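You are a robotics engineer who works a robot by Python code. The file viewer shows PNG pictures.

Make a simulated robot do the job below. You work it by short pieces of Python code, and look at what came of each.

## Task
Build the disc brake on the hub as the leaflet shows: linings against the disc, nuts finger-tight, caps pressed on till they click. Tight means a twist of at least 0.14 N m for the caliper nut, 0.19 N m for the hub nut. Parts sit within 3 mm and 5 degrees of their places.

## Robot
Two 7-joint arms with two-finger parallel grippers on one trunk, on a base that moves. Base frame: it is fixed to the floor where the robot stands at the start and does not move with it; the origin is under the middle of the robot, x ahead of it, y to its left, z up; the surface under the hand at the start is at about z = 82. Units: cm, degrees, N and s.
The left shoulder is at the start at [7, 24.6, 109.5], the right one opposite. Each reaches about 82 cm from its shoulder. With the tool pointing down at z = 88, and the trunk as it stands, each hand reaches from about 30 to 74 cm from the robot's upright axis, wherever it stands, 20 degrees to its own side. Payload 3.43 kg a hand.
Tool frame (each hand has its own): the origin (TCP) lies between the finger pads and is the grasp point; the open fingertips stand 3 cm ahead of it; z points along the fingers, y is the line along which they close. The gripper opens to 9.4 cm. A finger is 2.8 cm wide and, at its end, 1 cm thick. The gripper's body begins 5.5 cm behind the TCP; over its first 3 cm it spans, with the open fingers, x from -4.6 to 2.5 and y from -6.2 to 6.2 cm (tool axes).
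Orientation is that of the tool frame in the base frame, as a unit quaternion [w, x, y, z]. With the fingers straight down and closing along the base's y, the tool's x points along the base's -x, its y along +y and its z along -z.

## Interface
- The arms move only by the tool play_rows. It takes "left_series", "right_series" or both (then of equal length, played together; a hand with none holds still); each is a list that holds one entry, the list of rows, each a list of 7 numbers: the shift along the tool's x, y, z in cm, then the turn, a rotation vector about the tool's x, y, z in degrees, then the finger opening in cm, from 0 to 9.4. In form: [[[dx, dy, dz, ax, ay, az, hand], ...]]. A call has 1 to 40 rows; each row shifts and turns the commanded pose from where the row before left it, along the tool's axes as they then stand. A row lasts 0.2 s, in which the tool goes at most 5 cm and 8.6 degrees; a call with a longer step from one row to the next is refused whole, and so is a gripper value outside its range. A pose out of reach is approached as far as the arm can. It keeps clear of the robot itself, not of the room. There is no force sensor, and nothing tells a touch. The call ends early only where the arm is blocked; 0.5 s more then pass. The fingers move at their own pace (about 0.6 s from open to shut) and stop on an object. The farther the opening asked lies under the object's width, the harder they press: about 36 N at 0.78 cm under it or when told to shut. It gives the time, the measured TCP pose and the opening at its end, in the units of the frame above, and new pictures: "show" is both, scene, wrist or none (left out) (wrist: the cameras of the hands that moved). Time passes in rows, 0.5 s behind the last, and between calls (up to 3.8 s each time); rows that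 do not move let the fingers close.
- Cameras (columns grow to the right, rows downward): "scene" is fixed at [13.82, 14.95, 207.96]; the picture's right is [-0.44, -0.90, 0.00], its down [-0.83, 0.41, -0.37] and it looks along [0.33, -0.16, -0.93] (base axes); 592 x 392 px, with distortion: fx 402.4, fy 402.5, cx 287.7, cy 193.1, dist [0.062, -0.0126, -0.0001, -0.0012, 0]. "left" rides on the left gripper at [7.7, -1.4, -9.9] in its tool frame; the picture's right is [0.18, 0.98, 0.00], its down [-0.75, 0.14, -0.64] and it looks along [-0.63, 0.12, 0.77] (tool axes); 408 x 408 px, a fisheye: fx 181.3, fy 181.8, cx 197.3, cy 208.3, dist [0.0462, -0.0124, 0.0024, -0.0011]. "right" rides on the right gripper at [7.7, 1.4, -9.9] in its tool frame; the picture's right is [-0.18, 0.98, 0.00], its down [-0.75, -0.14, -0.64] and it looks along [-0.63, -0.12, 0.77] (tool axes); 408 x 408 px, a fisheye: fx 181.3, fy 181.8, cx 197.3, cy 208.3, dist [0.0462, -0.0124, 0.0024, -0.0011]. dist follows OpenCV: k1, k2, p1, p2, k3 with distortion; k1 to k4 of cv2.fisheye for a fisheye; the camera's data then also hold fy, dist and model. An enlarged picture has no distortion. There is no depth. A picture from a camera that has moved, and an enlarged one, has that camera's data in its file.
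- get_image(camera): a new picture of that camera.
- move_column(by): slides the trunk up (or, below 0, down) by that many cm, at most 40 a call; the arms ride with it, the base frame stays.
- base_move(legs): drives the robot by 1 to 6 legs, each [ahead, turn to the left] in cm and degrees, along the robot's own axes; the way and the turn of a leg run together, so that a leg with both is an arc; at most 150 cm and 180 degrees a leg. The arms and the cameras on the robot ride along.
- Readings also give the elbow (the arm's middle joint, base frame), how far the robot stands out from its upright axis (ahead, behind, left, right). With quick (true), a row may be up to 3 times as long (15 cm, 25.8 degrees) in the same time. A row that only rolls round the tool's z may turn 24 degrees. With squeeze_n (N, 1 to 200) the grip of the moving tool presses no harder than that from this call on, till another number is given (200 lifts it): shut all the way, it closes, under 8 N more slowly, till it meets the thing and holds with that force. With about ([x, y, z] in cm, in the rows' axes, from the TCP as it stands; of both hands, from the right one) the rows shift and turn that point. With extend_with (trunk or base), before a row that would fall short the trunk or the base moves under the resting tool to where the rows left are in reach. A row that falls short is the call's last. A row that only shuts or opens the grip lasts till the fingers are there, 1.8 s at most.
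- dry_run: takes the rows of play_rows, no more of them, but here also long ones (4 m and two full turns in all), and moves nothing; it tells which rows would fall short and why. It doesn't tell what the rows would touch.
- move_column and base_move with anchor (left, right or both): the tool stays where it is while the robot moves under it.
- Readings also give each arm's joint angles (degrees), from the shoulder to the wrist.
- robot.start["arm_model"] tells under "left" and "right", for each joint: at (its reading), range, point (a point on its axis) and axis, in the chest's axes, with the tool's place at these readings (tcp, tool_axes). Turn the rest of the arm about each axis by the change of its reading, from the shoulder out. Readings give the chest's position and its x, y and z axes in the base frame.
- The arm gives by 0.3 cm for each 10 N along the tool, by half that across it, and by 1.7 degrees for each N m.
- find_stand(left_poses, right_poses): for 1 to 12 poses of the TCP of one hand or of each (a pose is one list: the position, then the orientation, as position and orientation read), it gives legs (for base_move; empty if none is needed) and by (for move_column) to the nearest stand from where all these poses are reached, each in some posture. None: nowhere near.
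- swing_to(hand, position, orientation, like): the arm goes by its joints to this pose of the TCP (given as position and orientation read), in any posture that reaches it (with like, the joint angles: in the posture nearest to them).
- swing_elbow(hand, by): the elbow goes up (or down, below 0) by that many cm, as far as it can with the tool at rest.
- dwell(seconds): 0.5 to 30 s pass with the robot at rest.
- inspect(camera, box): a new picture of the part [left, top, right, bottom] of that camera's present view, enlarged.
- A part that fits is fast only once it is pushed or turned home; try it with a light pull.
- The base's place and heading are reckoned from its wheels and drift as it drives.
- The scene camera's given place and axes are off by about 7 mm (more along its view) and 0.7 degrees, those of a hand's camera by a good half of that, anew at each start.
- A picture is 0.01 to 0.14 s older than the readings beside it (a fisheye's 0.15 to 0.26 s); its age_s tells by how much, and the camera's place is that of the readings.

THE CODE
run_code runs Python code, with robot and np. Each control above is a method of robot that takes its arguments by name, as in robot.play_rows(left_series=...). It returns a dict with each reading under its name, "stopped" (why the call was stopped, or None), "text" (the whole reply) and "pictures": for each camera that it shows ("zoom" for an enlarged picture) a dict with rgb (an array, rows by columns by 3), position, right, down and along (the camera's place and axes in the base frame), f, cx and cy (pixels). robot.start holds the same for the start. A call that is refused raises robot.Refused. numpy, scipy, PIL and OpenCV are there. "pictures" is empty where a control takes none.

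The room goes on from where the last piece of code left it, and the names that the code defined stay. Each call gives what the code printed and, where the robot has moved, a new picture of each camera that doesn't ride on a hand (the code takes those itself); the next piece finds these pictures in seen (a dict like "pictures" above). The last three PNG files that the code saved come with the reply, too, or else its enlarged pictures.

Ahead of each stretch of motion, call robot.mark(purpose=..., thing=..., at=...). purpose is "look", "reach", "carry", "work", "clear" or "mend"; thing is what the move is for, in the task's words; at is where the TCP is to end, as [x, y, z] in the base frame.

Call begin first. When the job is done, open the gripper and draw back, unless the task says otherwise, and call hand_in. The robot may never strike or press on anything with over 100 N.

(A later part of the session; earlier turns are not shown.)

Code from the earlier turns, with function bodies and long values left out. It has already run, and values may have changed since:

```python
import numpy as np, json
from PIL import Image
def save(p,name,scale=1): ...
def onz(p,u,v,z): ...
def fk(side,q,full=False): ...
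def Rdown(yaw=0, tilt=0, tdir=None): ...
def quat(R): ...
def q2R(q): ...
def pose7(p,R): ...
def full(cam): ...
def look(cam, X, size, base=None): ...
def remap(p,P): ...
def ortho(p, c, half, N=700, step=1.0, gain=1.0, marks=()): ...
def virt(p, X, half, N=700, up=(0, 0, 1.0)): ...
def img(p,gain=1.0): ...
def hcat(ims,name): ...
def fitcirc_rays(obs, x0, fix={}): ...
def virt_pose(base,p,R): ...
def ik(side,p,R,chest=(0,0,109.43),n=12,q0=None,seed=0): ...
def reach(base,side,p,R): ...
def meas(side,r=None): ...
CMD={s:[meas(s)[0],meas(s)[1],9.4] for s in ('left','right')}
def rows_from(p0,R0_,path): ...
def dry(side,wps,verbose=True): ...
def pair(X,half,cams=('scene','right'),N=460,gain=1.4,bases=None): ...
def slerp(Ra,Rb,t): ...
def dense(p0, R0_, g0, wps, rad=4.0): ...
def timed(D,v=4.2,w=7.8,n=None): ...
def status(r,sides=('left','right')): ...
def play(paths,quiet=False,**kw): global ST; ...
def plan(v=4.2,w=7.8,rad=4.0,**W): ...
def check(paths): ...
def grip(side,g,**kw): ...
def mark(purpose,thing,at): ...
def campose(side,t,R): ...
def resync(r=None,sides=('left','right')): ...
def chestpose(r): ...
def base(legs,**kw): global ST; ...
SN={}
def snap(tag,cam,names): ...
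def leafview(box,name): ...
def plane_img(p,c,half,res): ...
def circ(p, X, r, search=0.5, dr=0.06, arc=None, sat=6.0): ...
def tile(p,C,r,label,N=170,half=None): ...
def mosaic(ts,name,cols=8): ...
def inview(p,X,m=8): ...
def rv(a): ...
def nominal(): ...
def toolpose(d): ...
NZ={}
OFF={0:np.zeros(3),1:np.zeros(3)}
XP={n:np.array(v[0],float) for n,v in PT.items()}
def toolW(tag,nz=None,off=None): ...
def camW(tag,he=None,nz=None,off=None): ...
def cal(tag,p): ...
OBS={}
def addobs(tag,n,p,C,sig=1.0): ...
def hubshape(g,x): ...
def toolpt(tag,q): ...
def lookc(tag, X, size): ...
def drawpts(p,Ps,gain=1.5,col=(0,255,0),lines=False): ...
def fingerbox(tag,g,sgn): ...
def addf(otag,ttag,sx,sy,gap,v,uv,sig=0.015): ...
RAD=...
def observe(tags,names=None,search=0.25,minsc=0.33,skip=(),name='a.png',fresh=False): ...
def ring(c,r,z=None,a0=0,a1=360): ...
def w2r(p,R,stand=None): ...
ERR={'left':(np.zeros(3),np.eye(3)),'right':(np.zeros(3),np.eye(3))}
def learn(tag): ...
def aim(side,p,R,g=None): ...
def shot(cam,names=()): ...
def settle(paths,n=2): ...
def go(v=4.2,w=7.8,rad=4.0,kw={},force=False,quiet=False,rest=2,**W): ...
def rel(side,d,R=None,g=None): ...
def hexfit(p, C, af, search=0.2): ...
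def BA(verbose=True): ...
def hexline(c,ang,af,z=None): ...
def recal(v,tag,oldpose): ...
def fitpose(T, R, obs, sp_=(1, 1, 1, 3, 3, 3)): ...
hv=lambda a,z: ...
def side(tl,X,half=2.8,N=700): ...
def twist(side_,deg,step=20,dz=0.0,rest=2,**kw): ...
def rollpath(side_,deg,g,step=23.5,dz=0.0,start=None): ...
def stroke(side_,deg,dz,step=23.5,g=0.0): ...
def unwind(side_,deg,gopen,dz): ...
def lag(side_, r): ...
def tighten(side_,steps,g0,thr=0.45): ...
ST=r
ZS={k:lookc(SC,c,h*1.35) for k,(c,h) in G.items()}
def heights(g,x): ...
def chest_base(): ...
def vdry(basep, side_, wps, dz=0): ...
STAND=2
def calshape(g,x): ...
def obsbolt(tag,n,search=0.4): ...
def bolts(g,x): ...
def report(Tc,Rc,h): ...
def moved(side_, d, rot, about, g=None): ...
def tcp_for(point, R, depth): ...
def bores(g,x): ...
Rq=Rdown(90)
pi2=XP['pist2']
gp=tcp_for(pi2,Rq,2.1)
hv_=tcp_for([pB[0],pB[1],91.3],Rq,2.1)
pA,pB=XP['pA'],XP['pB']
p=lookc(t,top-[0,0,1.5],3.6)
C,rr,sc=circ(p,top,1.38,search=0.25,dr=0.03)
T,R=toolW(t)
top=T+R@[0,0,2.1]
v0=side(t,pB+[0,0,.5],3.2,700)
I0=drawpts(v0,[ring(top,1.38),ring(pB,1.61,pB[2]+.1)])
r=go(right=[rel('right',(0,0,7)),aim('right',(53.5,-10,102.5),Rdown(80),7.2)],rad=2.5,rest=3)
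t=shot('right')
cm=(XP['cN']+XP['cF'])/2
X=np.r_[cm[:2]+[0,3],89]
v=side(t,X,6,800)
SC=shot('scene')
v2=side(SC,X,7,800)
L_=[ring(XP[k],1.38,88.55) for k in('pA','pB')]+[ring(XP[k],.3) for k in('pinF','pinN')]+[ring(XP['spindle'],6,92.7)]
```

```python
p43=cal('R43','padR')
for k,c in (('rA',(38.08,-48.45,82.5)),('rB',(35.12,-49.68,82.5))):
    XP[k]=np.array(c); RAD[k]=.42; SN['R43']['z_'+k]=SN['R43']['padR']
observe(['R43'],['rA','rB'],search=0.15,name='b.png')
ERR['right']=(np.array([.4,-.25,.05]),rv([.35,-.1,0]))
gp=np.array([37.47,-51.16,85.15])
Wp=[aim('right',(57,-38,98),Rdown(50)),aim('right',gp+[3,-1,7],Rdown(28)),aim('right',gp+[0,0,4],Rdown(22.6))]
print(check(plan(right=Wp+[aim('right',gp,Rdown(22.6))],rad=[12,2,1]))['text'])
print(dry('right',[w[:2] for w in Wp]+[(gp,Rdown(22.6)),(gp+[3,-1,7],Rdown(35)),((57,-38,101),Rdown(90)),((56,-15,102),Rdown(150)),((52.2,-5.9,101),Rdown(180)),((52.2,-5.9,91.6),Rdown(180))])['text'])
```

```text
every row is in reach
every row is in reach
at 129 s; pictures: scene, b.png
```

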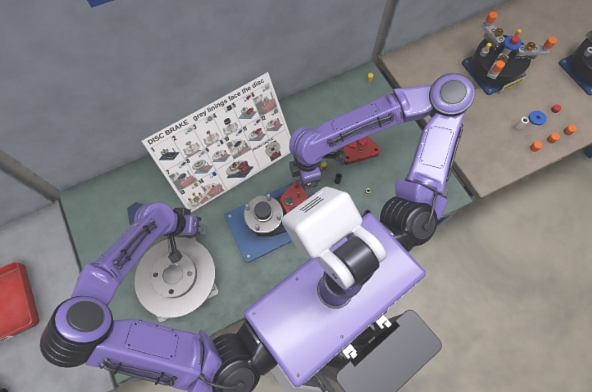

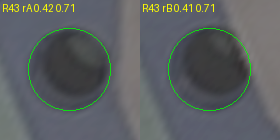

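```python
mark('reach','inner pad',gp)
r=go(right=Wp,rad=[12,2],rest=3); print(r['right_elbow'])
t=shot('right'); save(SN[t]['full'],'r.png',2)
observe([t],['rA','rB','yel4'],fresh=True,search=0.35,name='b.png')
def padshape(g,x): return np.r_[(g('rA')[2]-g('rB')[2])/.01,(np.linalg.norm(g('rA')-g('rB'))-3.2)/.01]
EXTRA=[hubshape,heights,calshape,bolts,bores,padshape]
BA(1); learn(t); print(XP['rA'],XP['rB'],toolW(t)[0])
p=lookc(t,[37.5,-51.1,82.8],5.5); hcat([img(virt(p,[37.5,-51.1,82.8],4.8,760),1.8),ortho(p,[37.3,-50.7,XP['rA'][2]],5,760,gain=1.8)],'a.png')
```

```text
right at [ 37.87 -50.92  89.05] err [ 0.535 -0.089 -0.05 ] rot [ 0.13 -0.15  0.02] gap 7.25 q [77.2, 146.7, 70.2, 127.3, -77.8, -73.2, -9.6]
t 132.9 stopped None chest [15.36, 0.95, 119.92]
[9.11, -44.31, 124.03]
R48 tool [ 37.607 -50.997  89.049] tilt [ 0.04 -0.26]
left [ 0.023 -0.289 -0.416 -0.253  0.71  -0.129] +- [0.03 0.02 0.06 0.06 0.07 0.05]
right [ 0.181  0.077  0.139 -0.329  0.325  0.032] +- [0.02 0.02 0.05 0.05 0.06 0.05]
scene [-0.402 -0.237  0.109  0.344 -0.407 -0.119] +- [0.12 0.13 0.12 0.06 0.06 0.04]
OFF {0: array([ 0.067, -0.006, -0.051]), 1: array([0., 0., 0.]), 9: array([ 0.375, -0.048, -0.058]), 2: array([-0.169, -0.111, -0.111])} cost 69.3 n 168 med 0.005 fing [1.355 0.09  2.984] [0.8 0.9 0.4 0.3 0.5 0.9 0.4]
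big []
track err right [ 0.519 -0.136 -0.079] [ 0.077 -0.132 -0.073]
[ 38.09  -48.423  82.516] [ 35.129 -49.64   82.518] [ 37.587 -51.05   89.021]
at 133 s; pictures: scene, r.png, b.png, a.png
```

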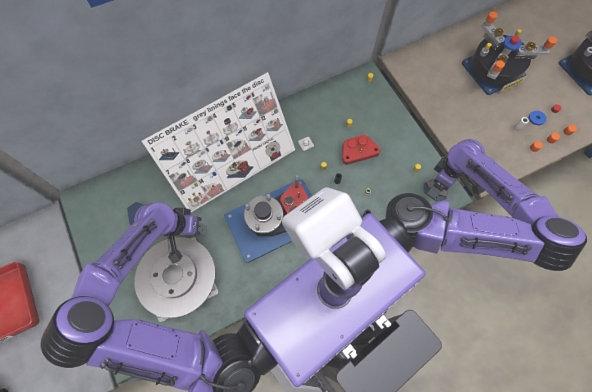

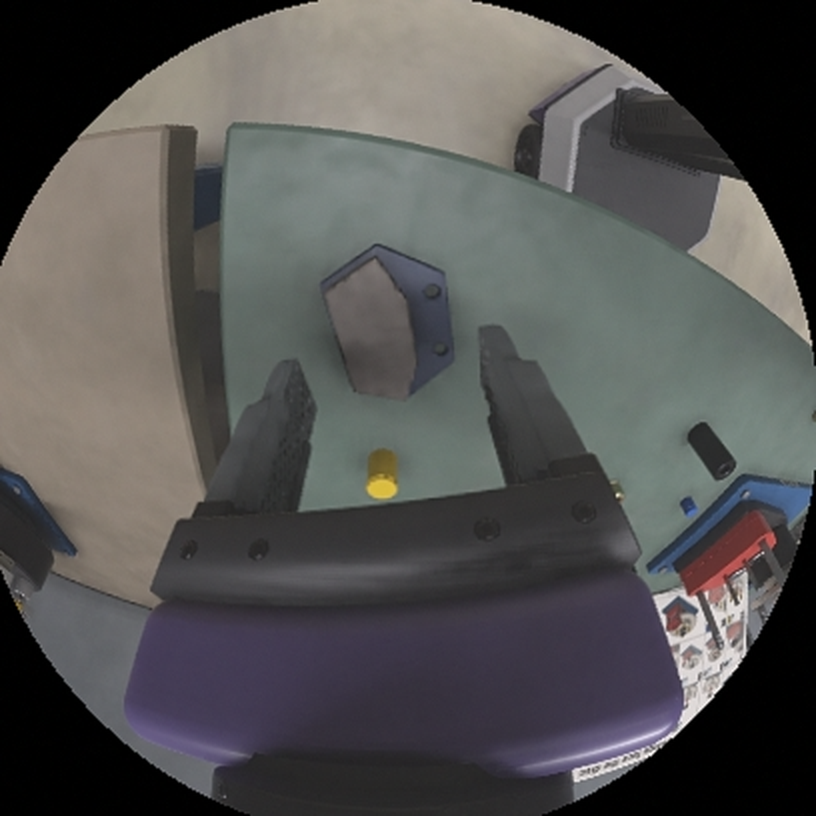

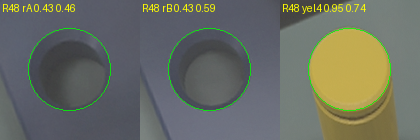

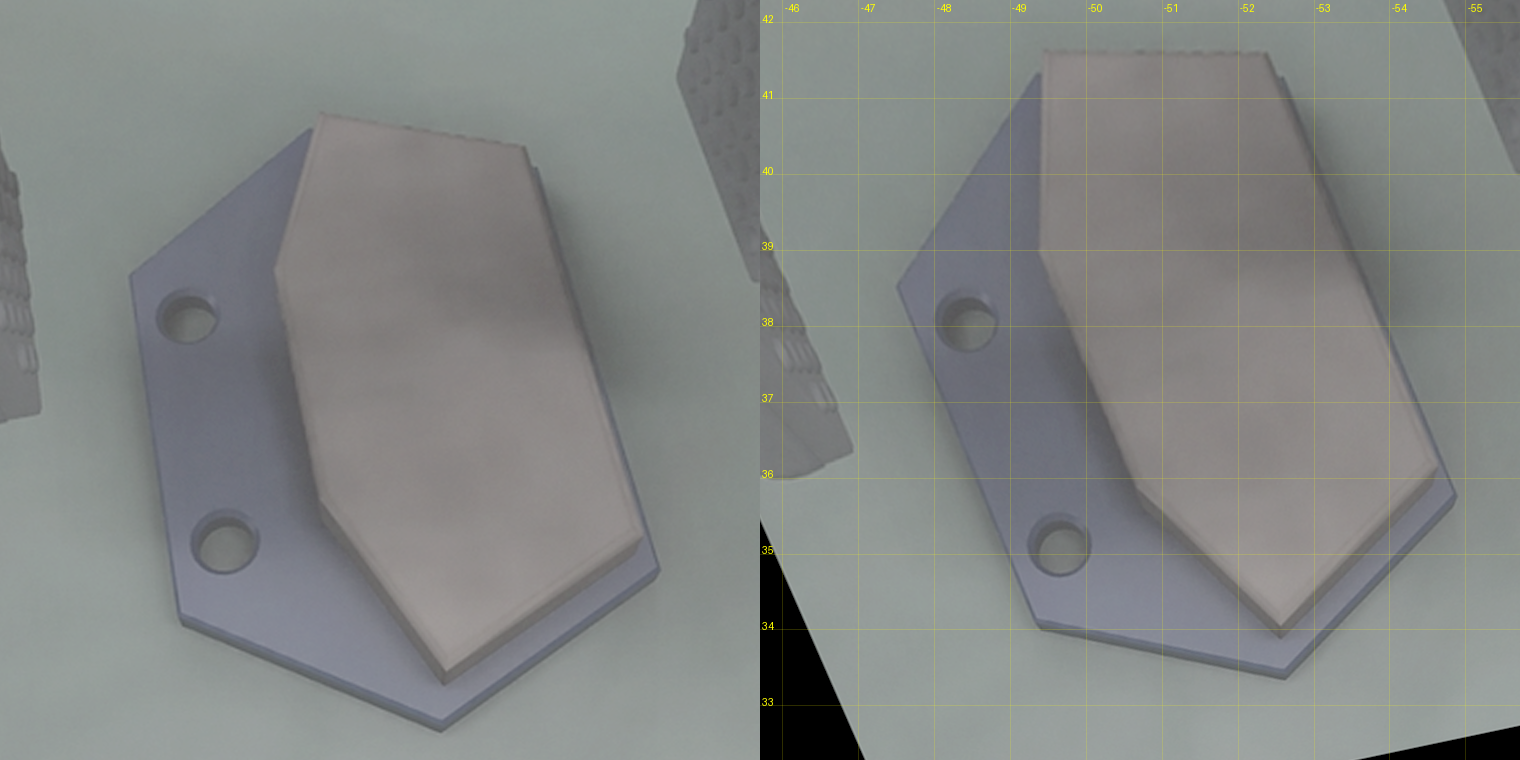

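```python
hm=(XP['rA']+XP['rB'])/2; u=XP['rA']-XP['rB']; ang=np.degrees(np.arctan2(u[1],u[0])); n_=np.array([np.sin(np.radians(ang)),-np.cos(np.radians(ang)),0])
gp=hm+2.2*n_; gp[2]=85.07
r=go(right=[aim('right',gp,Rdown(ang))],v=1.5,rest=1)
t=shot('right'); print(gp)
r=grip('right',0)
r=go(right=[rel('right',(0,0,2.5))],v=1.5,rest=2)
t=shot('right'); T,R=toolW(t)
p=lookc(t,T+[0,0,-2.3],5.5); drawpts(virt(p,T+[0,0,-2.3],4.8,800),[ring(T+R@[x,2.2,2.56],.42) for x in (1.6,-1.6)],1.8).save('a.png')
```

```text
right at [ 37.64 -50.96  85.15] err [ 0.446 -0.113  0.001] rot [-0.04 -0.15  0.21] gap 7.25 q [71.1, 139.3, 64.7, 123.6, -83.5, -59.4, -10.5]
t 134.4 stopped None chest [15.34, 0.91, 120.41]
R49 tool [ 37.464 -51.002  85.118] tilt [-0.02 -0.14]
[ 37.446 -51.066  85.07 ]
right at [ 37.64 -50.97  85.15] err [ 0.446 -0.123  0.001] rot [-0.04 -0.15  0.32] gap 5.75 q [71.1, 139.3, 64.7, 123.5, -83.4, -59.4, -10.6]
t 135.3 stopped None chest [15.34, 0.92, 120.4]
right at [ 37.6  -51.03  87.61] err [ 0.406 -0.183 -0.039] rot [-0.04 -0.15  0.32] gap 5.76 q [64.8, 141.1, 70.9, 126.0, -78.3, -58.9, -12.2]
t 136.6 stopped None chest [15.3, 0.86, 120.05]
R50 tool [ 37.378 -51.123  87.555] tilt [-0.02 -0.1 ]
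at 137 s; pictures: scene, a.png
```

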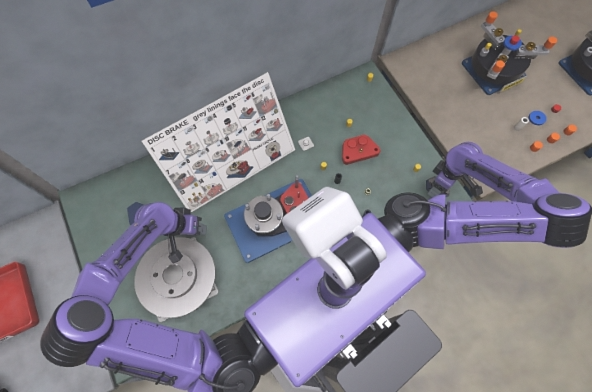

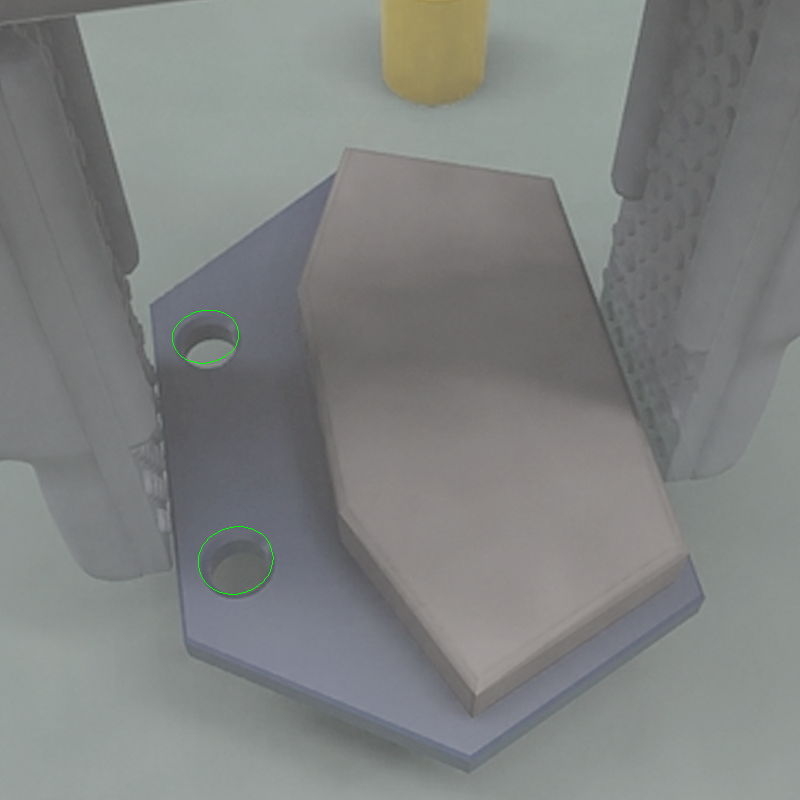

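```python
pins=(XP['pinF']+XP['pinN'])/2; Rq=Rdown(180,3,90); hv_=pins+[0,0,1.0]-Rq@np.array([0,2.2,2.6])
ERR['right']=(np.array([.42,-.22,.13]),rv([.2,.05,-.05]))
mark('carry','inner pad',hv_-[0,0,4.2])
r=go(right=[aim('right',(41,-52,93),Rdown(35)),aim('right',(58,-38,101),Rdown(90)),aim('right',(56,-15,102),Rdown(155)),aim('right',hv_+[0,0,5.5],Rq),aim('right',hv_,Rq)],rad=[2.5,10,4,2.5],rest=3)
t=shot('right'); save(SN[t]['full'],'r.png',2); T,R=toolW(t)
X=T+R@[0,1,3]; p=lookc(t,X,5); drawpts(virt(p,X,4.2,800),[ring(T+R@[x,2.2,2.6],.42) for x in (1.6,-1.6)]+[ring(XP[k],.3) for k in('pinF','pinN')],1.8).save('a.png')
```

```text
right at [52.38 -6.12 95.86] err [ 0.384 -0.391  0.028] rot [0.41 0.04 0.07] gap 5.76 q [57.2, 55.3, 111.5, 134.9, -68.0, -116.7, -54.4]
t 142.1 stopped None chest [15.4, 0.99, 120.28]
R51 tool [52.23  -6.084 95.881] tilt [-0.04  3.25]
at 142 s; pictures: scene, r.png, a.png
```

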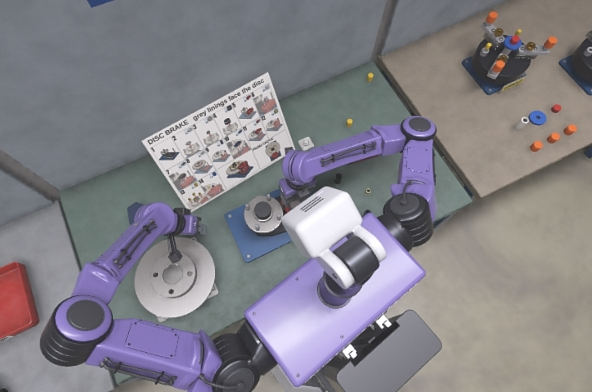

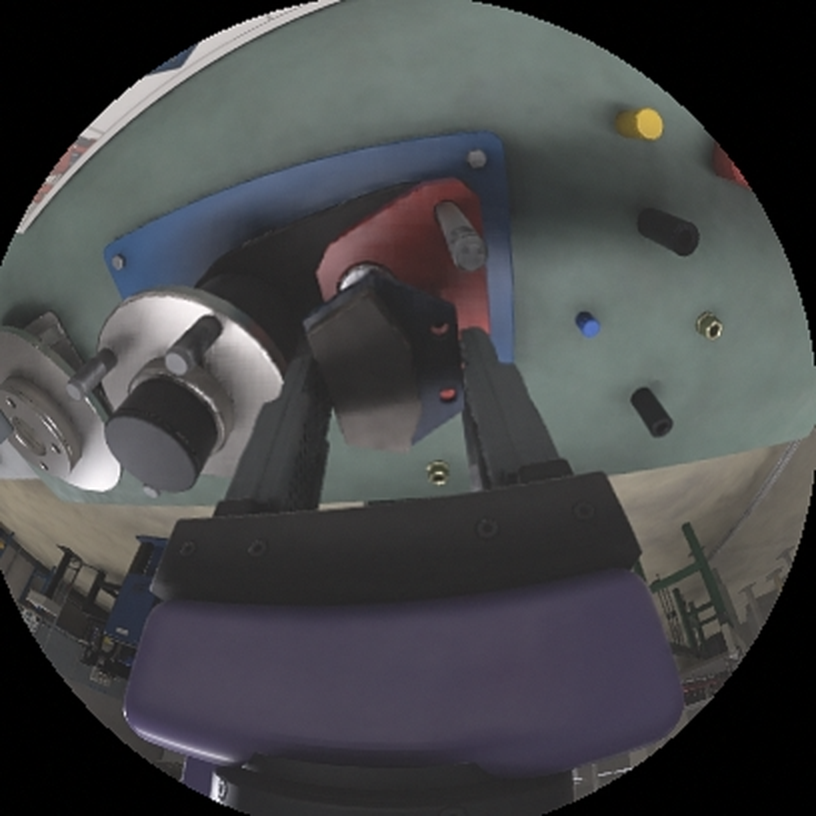

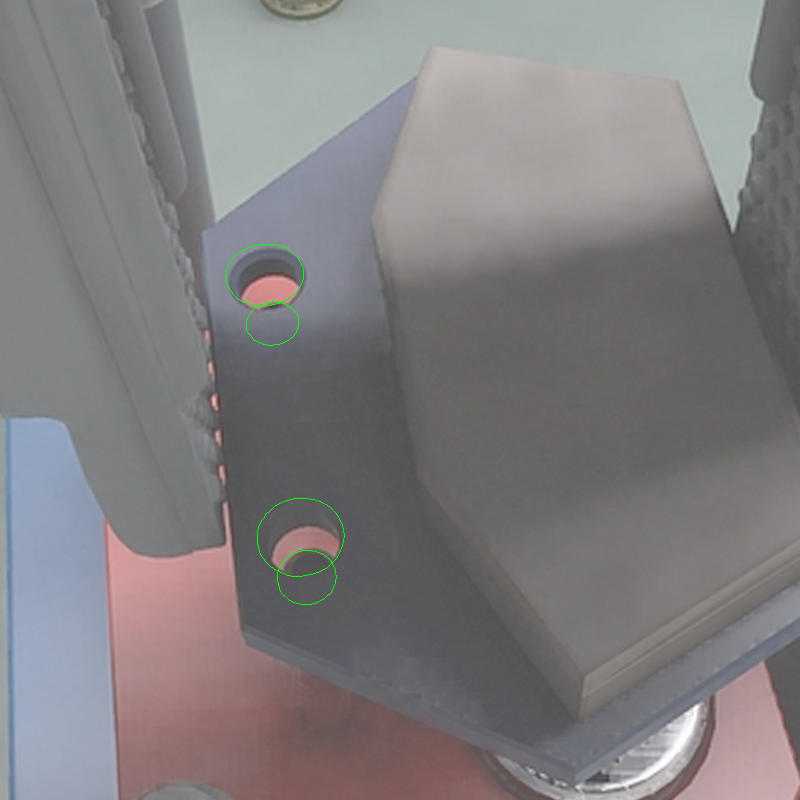

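```python
ts=[obsbolt(t,'boltF')]
observe([t],['cF','wFR','wFL','blue','yel3'],fresh=True,search=0.3,minsc=0.3,name='b.png')
old=camW(t); BA(0); T,R=toolW(t); print(T,NZ[t]); cm=(XP['cN']+XP['cF'])/2; print(cm)
p=recal(p,t,old); ts=[]; Hs=[]
for x,k in ((1.6,'pinF'),(-1.6,'pinN')):
    c=T+R@[x,2.2,2.6]; q=lookc(t,c,1.5); C,rr,sc=circ(q,c,.42,search=0.2,dr=0.02,sat=2); print(C,rr,sc,'pred',c,'pin',XP[k]); Hs.append(C)
    ts.append(drawpts(virt(q,c-[0,0,.3],1.0,600),[ring(C,.42),ring(C,.35,C[2]-.43),ring(XP[k],.17),ring(XP[k],.3,XP[k][2]-.13)],2.5))
hcat(ts,'a.png')
```

```text
R51 boltF [-0.045  0.013  0.   ] 0.85 0.32
[52.278 -6.118 95.956] [ 0.043 -0.034  0.075  0.009 -0.004  0.038]
[52.237 -9.264 96.106]
[53.881 -8.155 93.234] 0.40183036514290577 0.4682498574256897 pred [53.883 -8.162 93.234] pin [53.835 -8.122 92.25 ]
[50.717 -8.154 93.236] 0.41382866875244756 0.85498046875 pred [50.683 -8.171 93.236] pin [50.635 -8.122 92.25 ]
at 142 s; pictures: b.png, a.png
```

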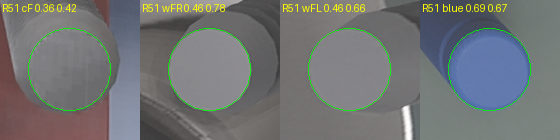

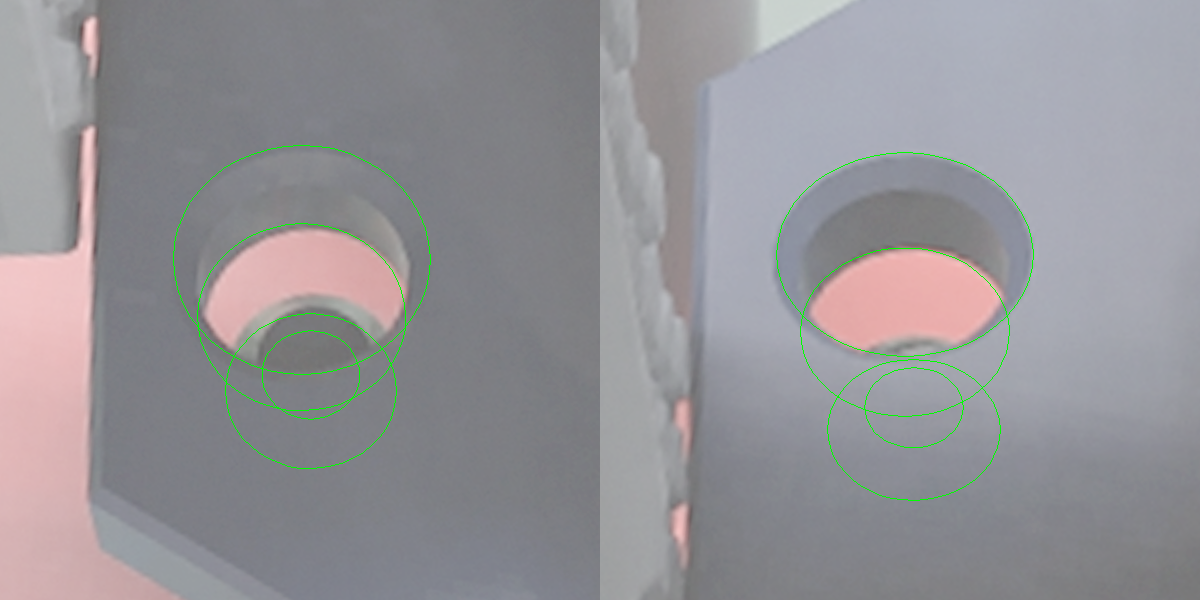

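```python
r=go(right=[rel('right',(-0.06,0.03,-0.2)),rel('right',(-0.06,0.03,-1.3))],v=0.4,rad=0.05,rest=1)
t=shot('right'); T,R=toolW(t); X=T+R@[0,1,2.6]
drawpts(side(t,X,4.2,800),[ring(T+R@[x,2.2,2.6],.42) for x in (1.6,-1.6)],1.8).save('a.png')
```

```text
right at [52.35 -6.03 94.61] err [ 0.414 -0.331  0.078] rot [0.41 0.16 0.07] gap 5.76 q [55.6, 55.0, 110.5, 134.4, -71.1, -115.1, -55.6]
t 143.6 stopped None chest [15.39, 0.98, 120.28]
R52 tool [52.206 -6.053 94.598] tilt [-0.09  3.22]
at 144 s; pictures: scene, a.png
```

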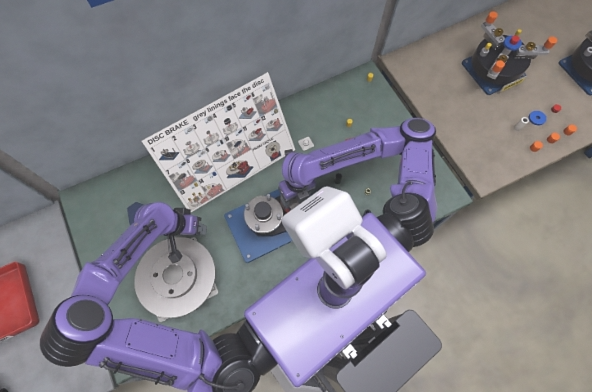

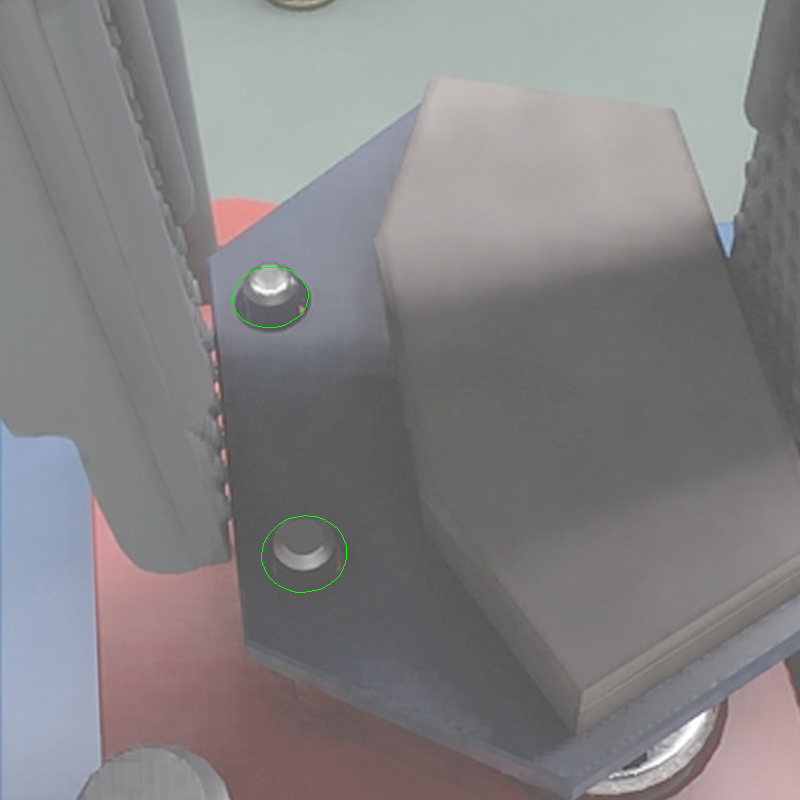

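```python
r=go(right=[rel('right',(0,0,-3.02))],v=0.8,rest=1)
t=shot('right'); T,R=toolW(t); X=T+R@[0,1,2.6]; I0=img(side(t,X,4.6,700),1.8)
if meas('right')[0][2]-CMD['right'][0][2]<0.45:
    mark('clear','inner pad',T+[0,0,9])
    r=play({'right':[(CMD['right'][0],CMD['right'][1],6.2)]*2})
t=shot('right'); hcat([I0,img(side(t,X,4.6,700),1.8)],'a.png')
```

```text
right at [52.48 -5.89 91.81] err [ 0.544 -0.191  0.298] rot [0.06 0.04 0.07] gap 5.76 q [51.4, 54.2, 109.7, 132.6, -77.4, -112.7, -57.9]
t 145.3 stopped None chest [15.25, 0.79, 120.21]
R53 tool [52.291 -5.964 91.778] tilt [0.09 2.9 ]
right at [52.3  -5.86 91.68] err [ 0.364 -0.161  0.168] rot [0.06 0.04 0.07] gap 6.19 q [51.4, 54.0, 109.5, 132.6, -77.6, -112.7, -57.8]
t 146.2 stopped None chest [15.26, 0.8, 120.2]
R54 tool [52.169 -5.873 91.637] tilt [0.09 2.88]
at 146 s; pictures: scene, a.png
```

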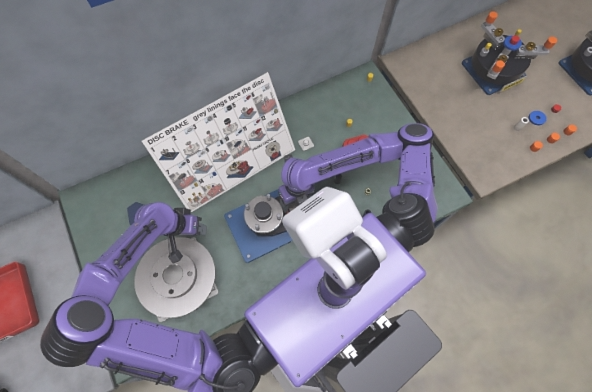

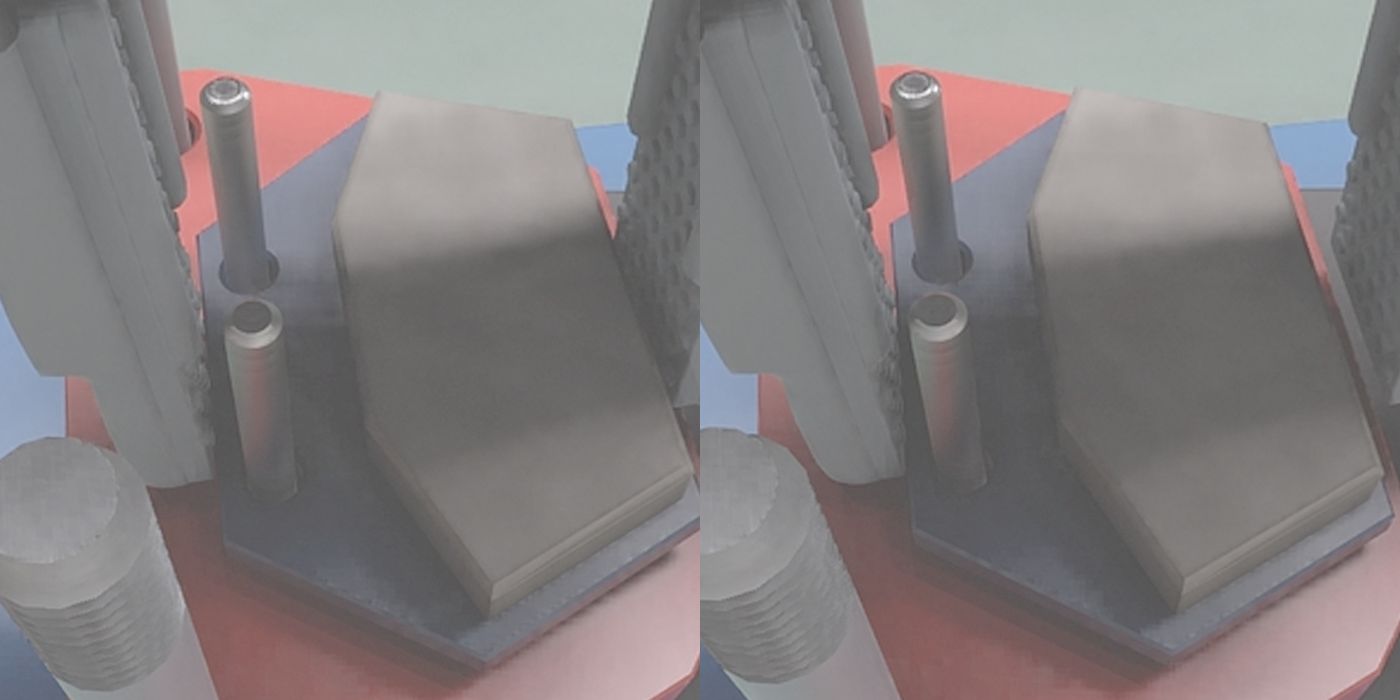

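```python
tl=shot('left'); observe([tl],['h2','h3','wNL','wFL'],fresh=True,search=0.3,name='b.png'); BA(0)
Hh=np.array([XP[k] for k in('h1','h2','h3','h4')]); O=Hh.mean(0); print(O,Hh-O,np.degrees(np.arctan2(*(Hh-O)[:,1::-1].T)))
p=cal('S1','disc')
print('hat',circ(p,[O[0],O[1],O[2]-0.1],6.5,search=0.15,dr=0.15,arc=[(0,150)]),'bore',circ(p,O,2.97,search=0.15,dr=0.1))
pl=cal(tl,'full'); print('hat L',circ(pl,[O[0],O[1],O[2]-0.1],6.5,search=0.15,dr=0.15,arc=[(200,360)]))
def hands(O,phi,d,z,lean=0):
    e=np.array([np.cos(np.radians(phi)),np.sin(np.radians(phi)),0]); c=np.array([O[0],O[1],z])
    return {'left':(c+d*e,Rdown(phi+180,lean)),'right':(c-d*e,Rdown(phi,lean))}
def vdry2(seq):
    c,h=chest_base(); Z=rv([0,0,h]); a={}
    for s in ('left','right'):
        path=[]
        for b,H in seq:
            p,R=virt_pose(b,*H[s]) if b is not None else (None,None)
            path.append((Z@p+[c[0],c[1],0],Z@R,5.0) if b is not None else (H[s][0],H[s][1],5.0))
        a[s+'_series']=[rows_from(CMD[s][0],CMD[s][1],path)]
    return robot.dry_run(**a)['text']
up={'left':(CMD['left'][0]+[0,0,2],CMD['left'][1]),'right':(CMD['right'][0]+[0,0,11],CMD['right'][1])}
sp=XP['spindle']
for h1,phi in ((32,142),(35,142),(32,154.7)):
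    b1=(15.3,.85,h1); b2=(7.7,-.85,-10)
    print(h1,phi,vdry2([(None,up),(b1,hands(O,phi,9,98)),(b1,hands(O,phi,8.2,88.8)),(b1,hands(O,phi,6.6,88.8)),(b1,hands(O,phi,6.6,102)),(b2,hands(sp,phi-19.7,6.6,102)),(b2,hands(sp,phi-19.7,6.6,94))]))
```

```text
L55 tool [55.435 24.178 96.887] tilt [ -0.25 -19.97]
[48.731 36.194 88.369] [[ 2.114  4.531  0.   ]
 [ 4.529 -2.112 -0.   ]
 [-2.112 -4.53   0.   ]
 [-4.531  2.112  0.   ]] [  64.984  -25.001 -114.991  155.016]
hat (array([48.73 , 36.148, 88.269]), 6.553638618969412, 0.6653790473937988) bore (array([48.728, 36.191, 88.369]), 2.997226485254125, 0.8317675590515137)
hat L (array([48.764, 36.184, 88.269]), 6.502142285677713, 0.5344745516777039)
32 142 every row is in reach
35 142 every row is in reach
32 154.7 every row is in reach
at 146 s; pictures: scene, b.png
```

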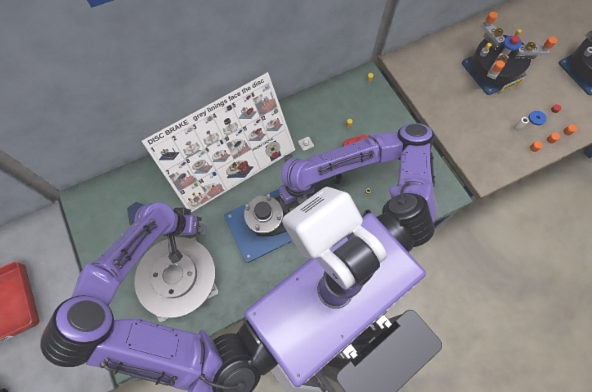

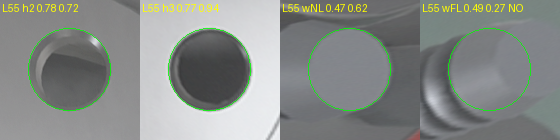

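```python
mark('clear','inner pad',[52.2,-6.5,103])
r=go(right=[rel('right',(0,-0.2,4.5)),rel('right',(0,-0.3,11.2),Rdown(165),5.0)],v=3,rad=2,rest=2)
t=shot('right'); X=np.array([52.2,-6,89.5]); I0=img(side(t,X,6,700),1.8)
I1=img(side(SC,X,7,700),1.6); hcat([I0,I1],'a.png')
```

```text
right at [ 52.37  -6.32 102.8 ] err [ 0.434 -0.321  0.088] rot [ 0.21 -0.14  0.18] gap 5.0 q [73.8, 54.3, 108.9, 135.2, -48.9, -125.0, -30.3]
t 148.0 stopped None chest [15.19, 1.02, 120.24]
R56 tool [ 52.239  -6.407 102.752] tilt [0.11 0.21]
at 148 s; pictures: scene, a.png
```

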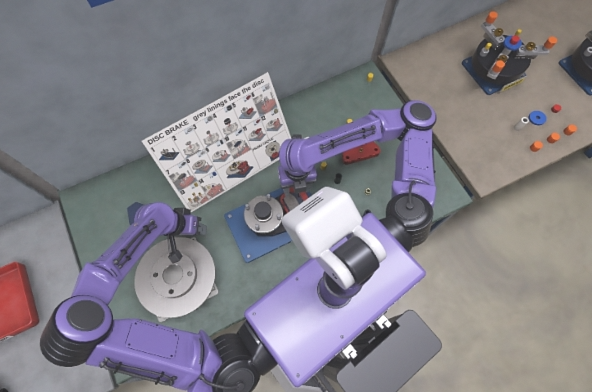

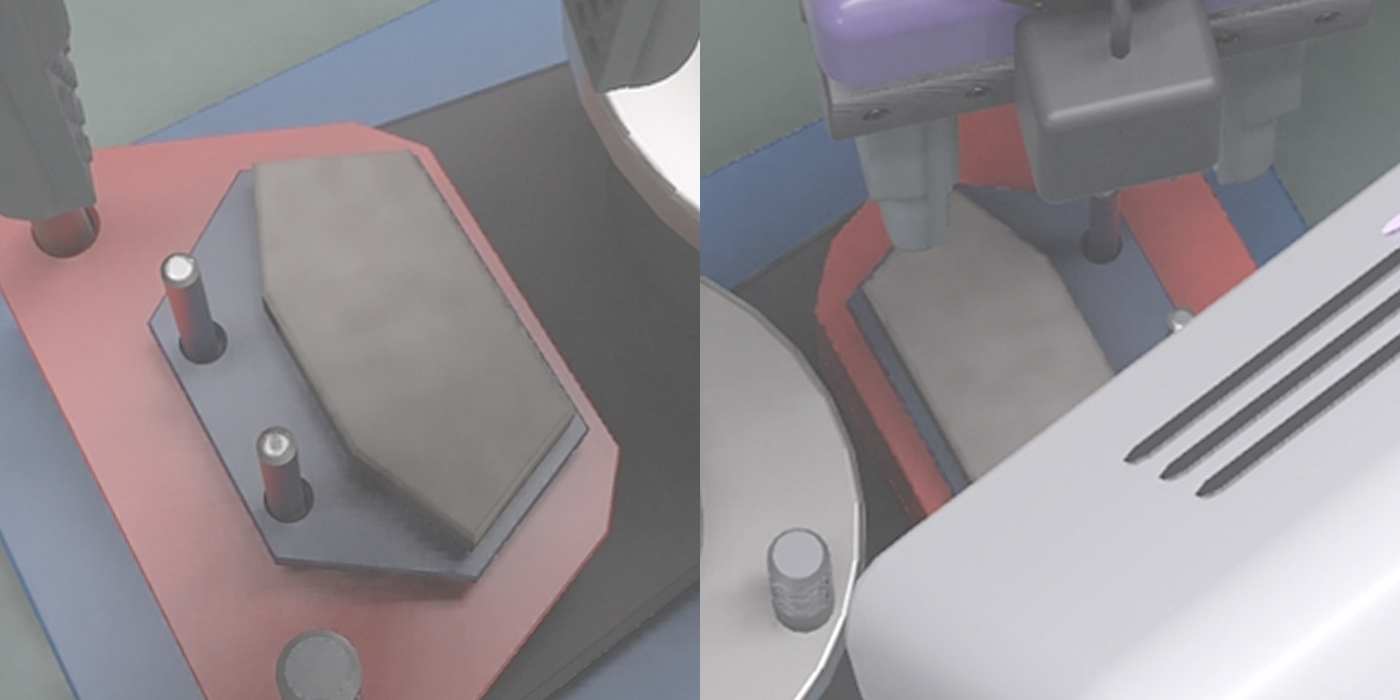

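```python
def ride(legs,sides=('left','right'),**kw):
    global STAND
    c0,h0=chestpose(ST); before={s:meas(s) for s in sides}
    r=base(legs,**kw); c1,h1=chestpose(r); Z=rv([0,0,h1-h0]); c0[2]=c1[2]=0
    for s in sides:
        CMD[s][0]=Z@(CMD[s][0]-c0)+c1; CMD[s][1]=Z@CMD[s][1]; ERR[s]=(Z@ERR[s][0],Z@ERR[s][1]@Z.T)
    prev=OFF[STAND].copy(); STAND=max(k for k in OFF if k!=9)+1; STAND+=STAND==9; OFF[STAND]=prev
    status(r); return r
learn(t); learn(tl)
PHI=142.0; H=hands(O,PHI,8.6,93.5,1.5)
mark('reach','disc',hands(O,PHI,7.3,88.9)['right'][0])
r=ride([[0,20]])
```

```text
track err right [ 0.486 -0.31   0.041] [ 0.212 -0.108  0.197]
track err left [ 0.507 -0.126 -0.167] [ 0.023  0.161 -0.209]
clock: 149.6
left_position: [45.2, 36.6, 96.71]
left_orientation: [0.072, 0.088, 0.981, -0.157]
left_finger_gap: 1.03
left_joint angles: [133.0, 34.0, 28.7, 113.8, -27.1, -46.2, 2.7]
left_elbow: [16.88, 48.66, 135.17]
right_position: [52.69, 6.82, 102.77]
right_orientation: [-0.003, 0.999, 0.045, -0.002]
right_finger_gap: 5.0
right_joint angles: [73.7, 54.2, 108.9, 135.2, -49.0, -125.0, -30.4]
right_elbow: [61.6, -25.04, 115.88]
trunk travel left (down, up): [-78.2, 5.8]
robot x, y, heading: [14.85, 0.88, 32.1]
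stands out: [51.8, 27.2, 47.2, 53.6]
chest position: [15.22, 0.8, 120.27]
chest axes: [[0.8494, 0.5278, -0.0002], [-0.5278, 0.8494, 0.0008], [0.0006, -0.0006, 1.0]]
left at [45.2  36.6  96.71] err [ 0.618  0.106 -0.29 ] rot [ 0.07  0.11 -0.29] gap 1.03 q [133.0, 34.0, 28.7, 113.8, -27.1, -46.2, 2.7]
right at [ 52.69   6.82 102.77] err [0.542 0.031 0.058] rot [0.33 0.24 0.13] gap 5.0 q [73.7, 54.2, 108.9, 135.2, -49.0, -125.0, -30.4]
t 149.6 stopped None chest [15.22, 0.8, 120.27]
at 150 s; pictures: scene
```

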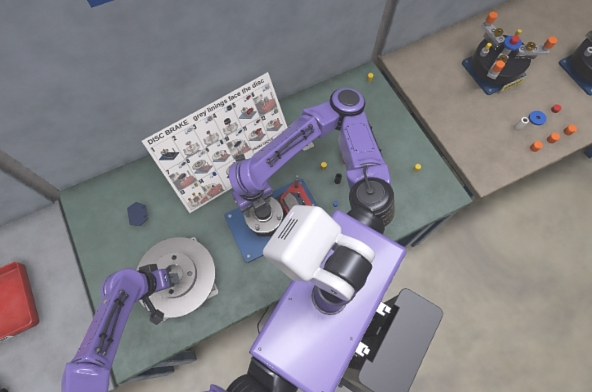

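```python
H=hands(O,PHI,8.4,92.5,1.5)
r=go(left=[aim('left',H['left'][0]+[0,0,2.5],H['left'][1],5.0),aim('left',*H['left'])],right=[aim('right',H['right'][0]+[0,-3,8],Rdown(PHI+5,1.5),5.0),aim('right',*H['right'])],rad=4,rest=3)
t=shot('right'); tl=shot('left'); SC=shot('scene')
observe([t,tl],['h1','h2','h3','h4','wFL','wNL'],fresh=True,search=0.7,minsc=0.45,name='b.png')
hcat([img(SN[k]['full']).resize((816,816),Image.LANCZOS) for k in (tl,t)],'a.png')
```

```text
left at [42.23 41.66 92.47] err [ 0.537  0.269 -0.197] rot [-0.24  0.15 -0.48] gap 5.02 q [132.9, 27.2, 22.3, 115.5, -49.0, -44.6, -8.0]
right at [55.48 31.52 92.59] err [0.574 0.27  0.131] rot [0.12 0.09 0.03] gap 5.0 q [72.3, 7.4, 98.2, 75.8, -71.9, -109.8, -7.6]
t 152.3 stopped None chest [15.29, 0.99, 120.27]
R57 tool [55.426 31.428 92.601] tilt [-1.29  0.8 ]
L58 tool [42.172 41.586 92.423] tilt [ 1.27 -1.16]
at 152 s; pictures: scene, b.png, a.png
```

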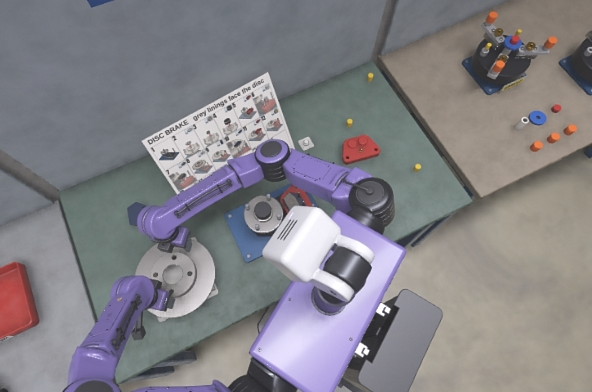

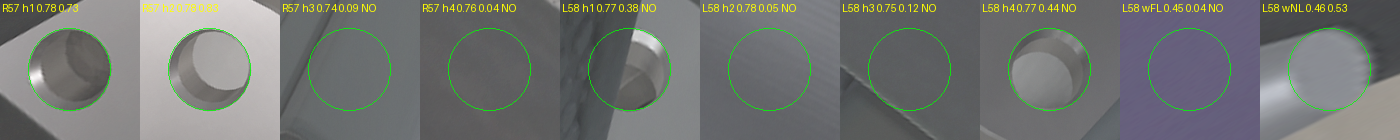

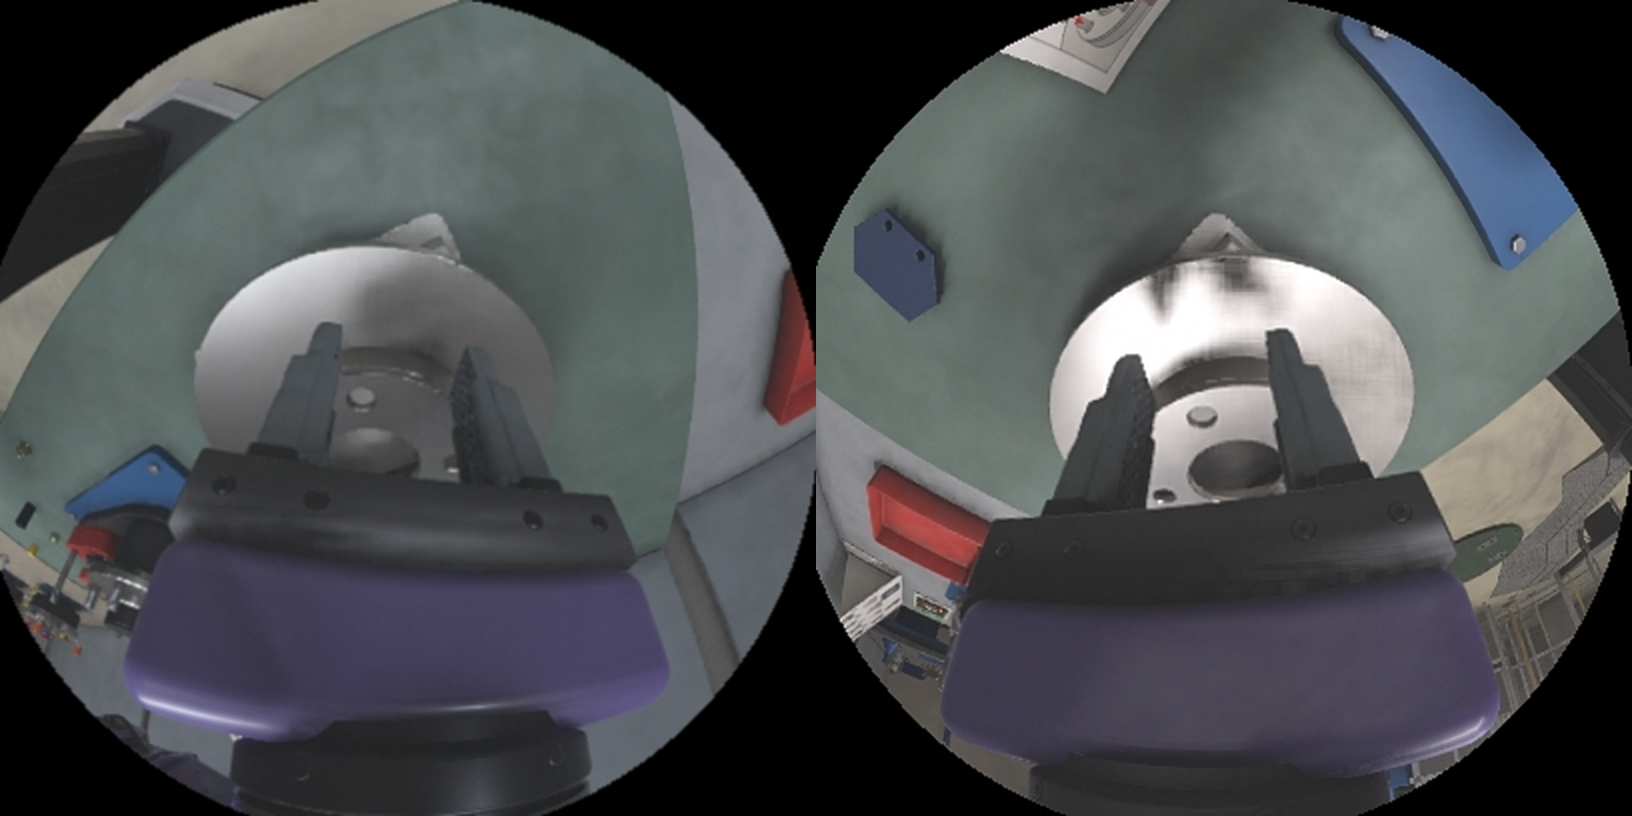

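```python
observe([tl],['h4'],search=0.3,minsc=0.3,name='b.png')
pf=cal(t,'full'); print(onz(pf,(1517-816)/2,245/2,83.5))
XP['boltFL']=onz(pf,(1517-816)/2-.25,245/2-.25,83.5); XP['boltNL']=XP['boltFL']-[14.8,0,0]
ts=[obsbolt(t,'boltFL',.6),obsbolt(SC,'boltFL',.6),obsbolt(SC,'boltNL',.6),obsbolt(tl,'boltNL',.6)]; mosaic(ts,'d.png',4)
XP['oA']=onz(pf,(888-816)/2-.25,225/2-.25,83.4); XP['oB']=onz(pf,(921-816)/2-.25,256/2-.25,83.4); RAD.update(oA=.42,oB=.42); print(XP['oA'],XP['oB'])
observe([t,SC],['oA','oB'],fresh=True,search=0.6,name='c.png')
def more(g,x): return np.r_[(g('oA')[2]-g('oB')[2])/.01,(np.linalg.norm(g('oA')-g('oB'))-3.2)/.01,(g('boltFL')[2]-g('boltN')[2])/.01,(g('boltNL')[2]-g('boltN')[2])/.01]
EXTRA=[hubshape,heights,calshape,bolts,bores,padshape,more]
BA(1); Hh=np.array([XP[k] for k in('h1','h2','h3','h4')]); O=Hh.mean(0); print(O,XP['oA'],XP['oB'],XP['boltFL'],XP['boltNL']); learn(t); learn(tl)
ims=[]
for k in (tl,t):
    T,R=toolW(k); X=O+(T-O)*[1,1,0]*0.95+[0,0,-2]; v=side(k,X,5,750); print(k,T)
    ims.append(drawpts(v,[ring(O,6.5,O[2]-.1),ring(O,6.5,85.6),ring(O,12,85.5)],1.3))
hcat(ims,'a.png')
```

```text
[44.853 14.4   83.5  ]
R57 boltFL [-0.241 -0.199  0.   ] 0.96 0.56
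S59 boltFL [-0.057 -0.411  0.   ] 0.91 0.62
S59 boltNL [0.521 0.459 0.   ] 0.93 0.03
L58 boltNL [-0.458  0.31   0.   ] 0.89 0.15
[74.843 38.467 83.4  ] [71.639 39.027 83.4  ]
Traceback (most recent call last):
  File "code39", line 29, in BA
    s=least_squares(f,x0,x_scale='jac',max_nfev=20,ftol=1e-4); x=s.x; sd=np.sqrt(np.diag(np.linalg.inv(s.jac.T@s.jac)))
  File "code39", line 28, in f
    return np.concatenate([e]+pr+[np.atleast_1d(fn(g,x)) for fn in EXTRA])
                                                ~~^^^^^
  File "code90", line 8, in more
    def more(g,x): return np.r_[(g('oA')[2]-g('oB')[2])/.01,(np.linalg.norm(g('oA')-g('oB'))-3.2)/.01,(g('boltFL')[2]-g('boltN')[2])/.01,(g('boltNL')[2]-g('boltN')[2])/.01]
                                 ~^^^^^^
  File "code39", line 27, in <lambda>
    g=lambda n:x[ip[n]:][:3]
                 ~~^^^
KeyError: 'oA'
at 152 s; pictures: b.png, d.png, c.png
```

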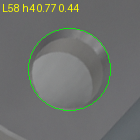

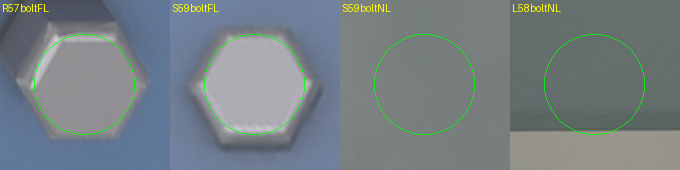

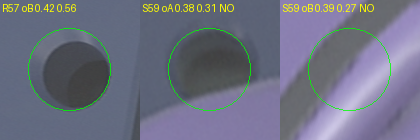

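```python
for k in [k for k in OBS if k[1]=='boltFL']: OBS[k[0],'boltNL']=OBS.pop(k)
XP['boltNL']=np.array([44.8,14.0,83.5]); XP['boltFL']=np.array([59.6,14.0,83.5])
mosaic([obsbolt(SC,'boltFL',.5)],'d.png',1)
C,rr,sc=circ(pf,XP['oA'],.42,search=.2,dr=.02); addobs(t,'oA',pf,C,4); print(C,sc)
def more(g,x): return np.r_[(g('oA')[2]-g('oB')[2])/.01,(g('oA')[2]-83.4)/.1,(np.linalg.norm(g('oA')-g('oB'))-3.2)/.01,(g('boltNL')[2]-g('boltN')[2])/.01]
EXTRA=[hubshape,heights,calshape,bolts,bores,padshape,more]
BA(1); Hh=np.array([XP[k] for k in('h1','h2','h3','h4')]); O=Hh.mean(0); print(O,XP['oA'],XP['oB'],XP['boltFL'],XP['boltNL']); learn(t); learn(tl)
ims=[]
for k in (tl,t):
    T,R=toolW(k); X=O+(T-O)*[1,1,0]*0.95+[0,0,-2]; v=side(k,X,5,750); print(k,T)
    ims.append(drawpts(v,[ring(O,6.5,O[2]-.1),ring(O,6.5,85.6),ring(O,12,85.5)],1.3))
hcat(ims,'a.png')
```

```text
S59 boltFL [0.06  0.009 0.   ] 0.92 0.51
[74.828 38.463 83.4  ] 0.7125629186630249
left [ 0.035 -0.288 -0.434 -0.251  0.7   -0.133] +- [0.03 0.02 0.06 0.06 0.06 0.05]
right [ 0.191  0.082  0.12  -0.322  0.322  0.026] +- [0.02 0.02 0.05 0.04 0.06 0.04]
scene [-0.418 -0.256  0.126  0.352 -0.411 -0.107] +- [0.12 0.12 0.12 0.05 0.06 0.04]
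OFF {0: array([ 0.069, -0.004, -0.054]), 1: array([0., 0., 0.]), 9: array([ 0.379, -0.043, -0.056]), 2: array([-0.171, -0.097, -0.096]), 3: array([-0.19 , -0.411, -0.428])} cost 75.3 n 184 med 0.004 fing [1.359 0.092 2.976] [0.8 0.9 0.6 0.3 0.7 0.9 0.5]
big []
[48.729 36.2   88.367] [75.021 37.989 83.385] [71.884 38.617 83.386] [59.654 14.012 83.52 ] [44.825 14.008 83.602]
track err right [0.6   0.251 0.106] [0.12  0.068 0.03 ]
track err left [ 0.617  0.303 -0.212] [-0.295  0.057 -0.395]
L58 [42.432 41.354 92.456]
R57 [55.552 31.063 92.565]
at 152 s; pictures: d.png, a.png
```

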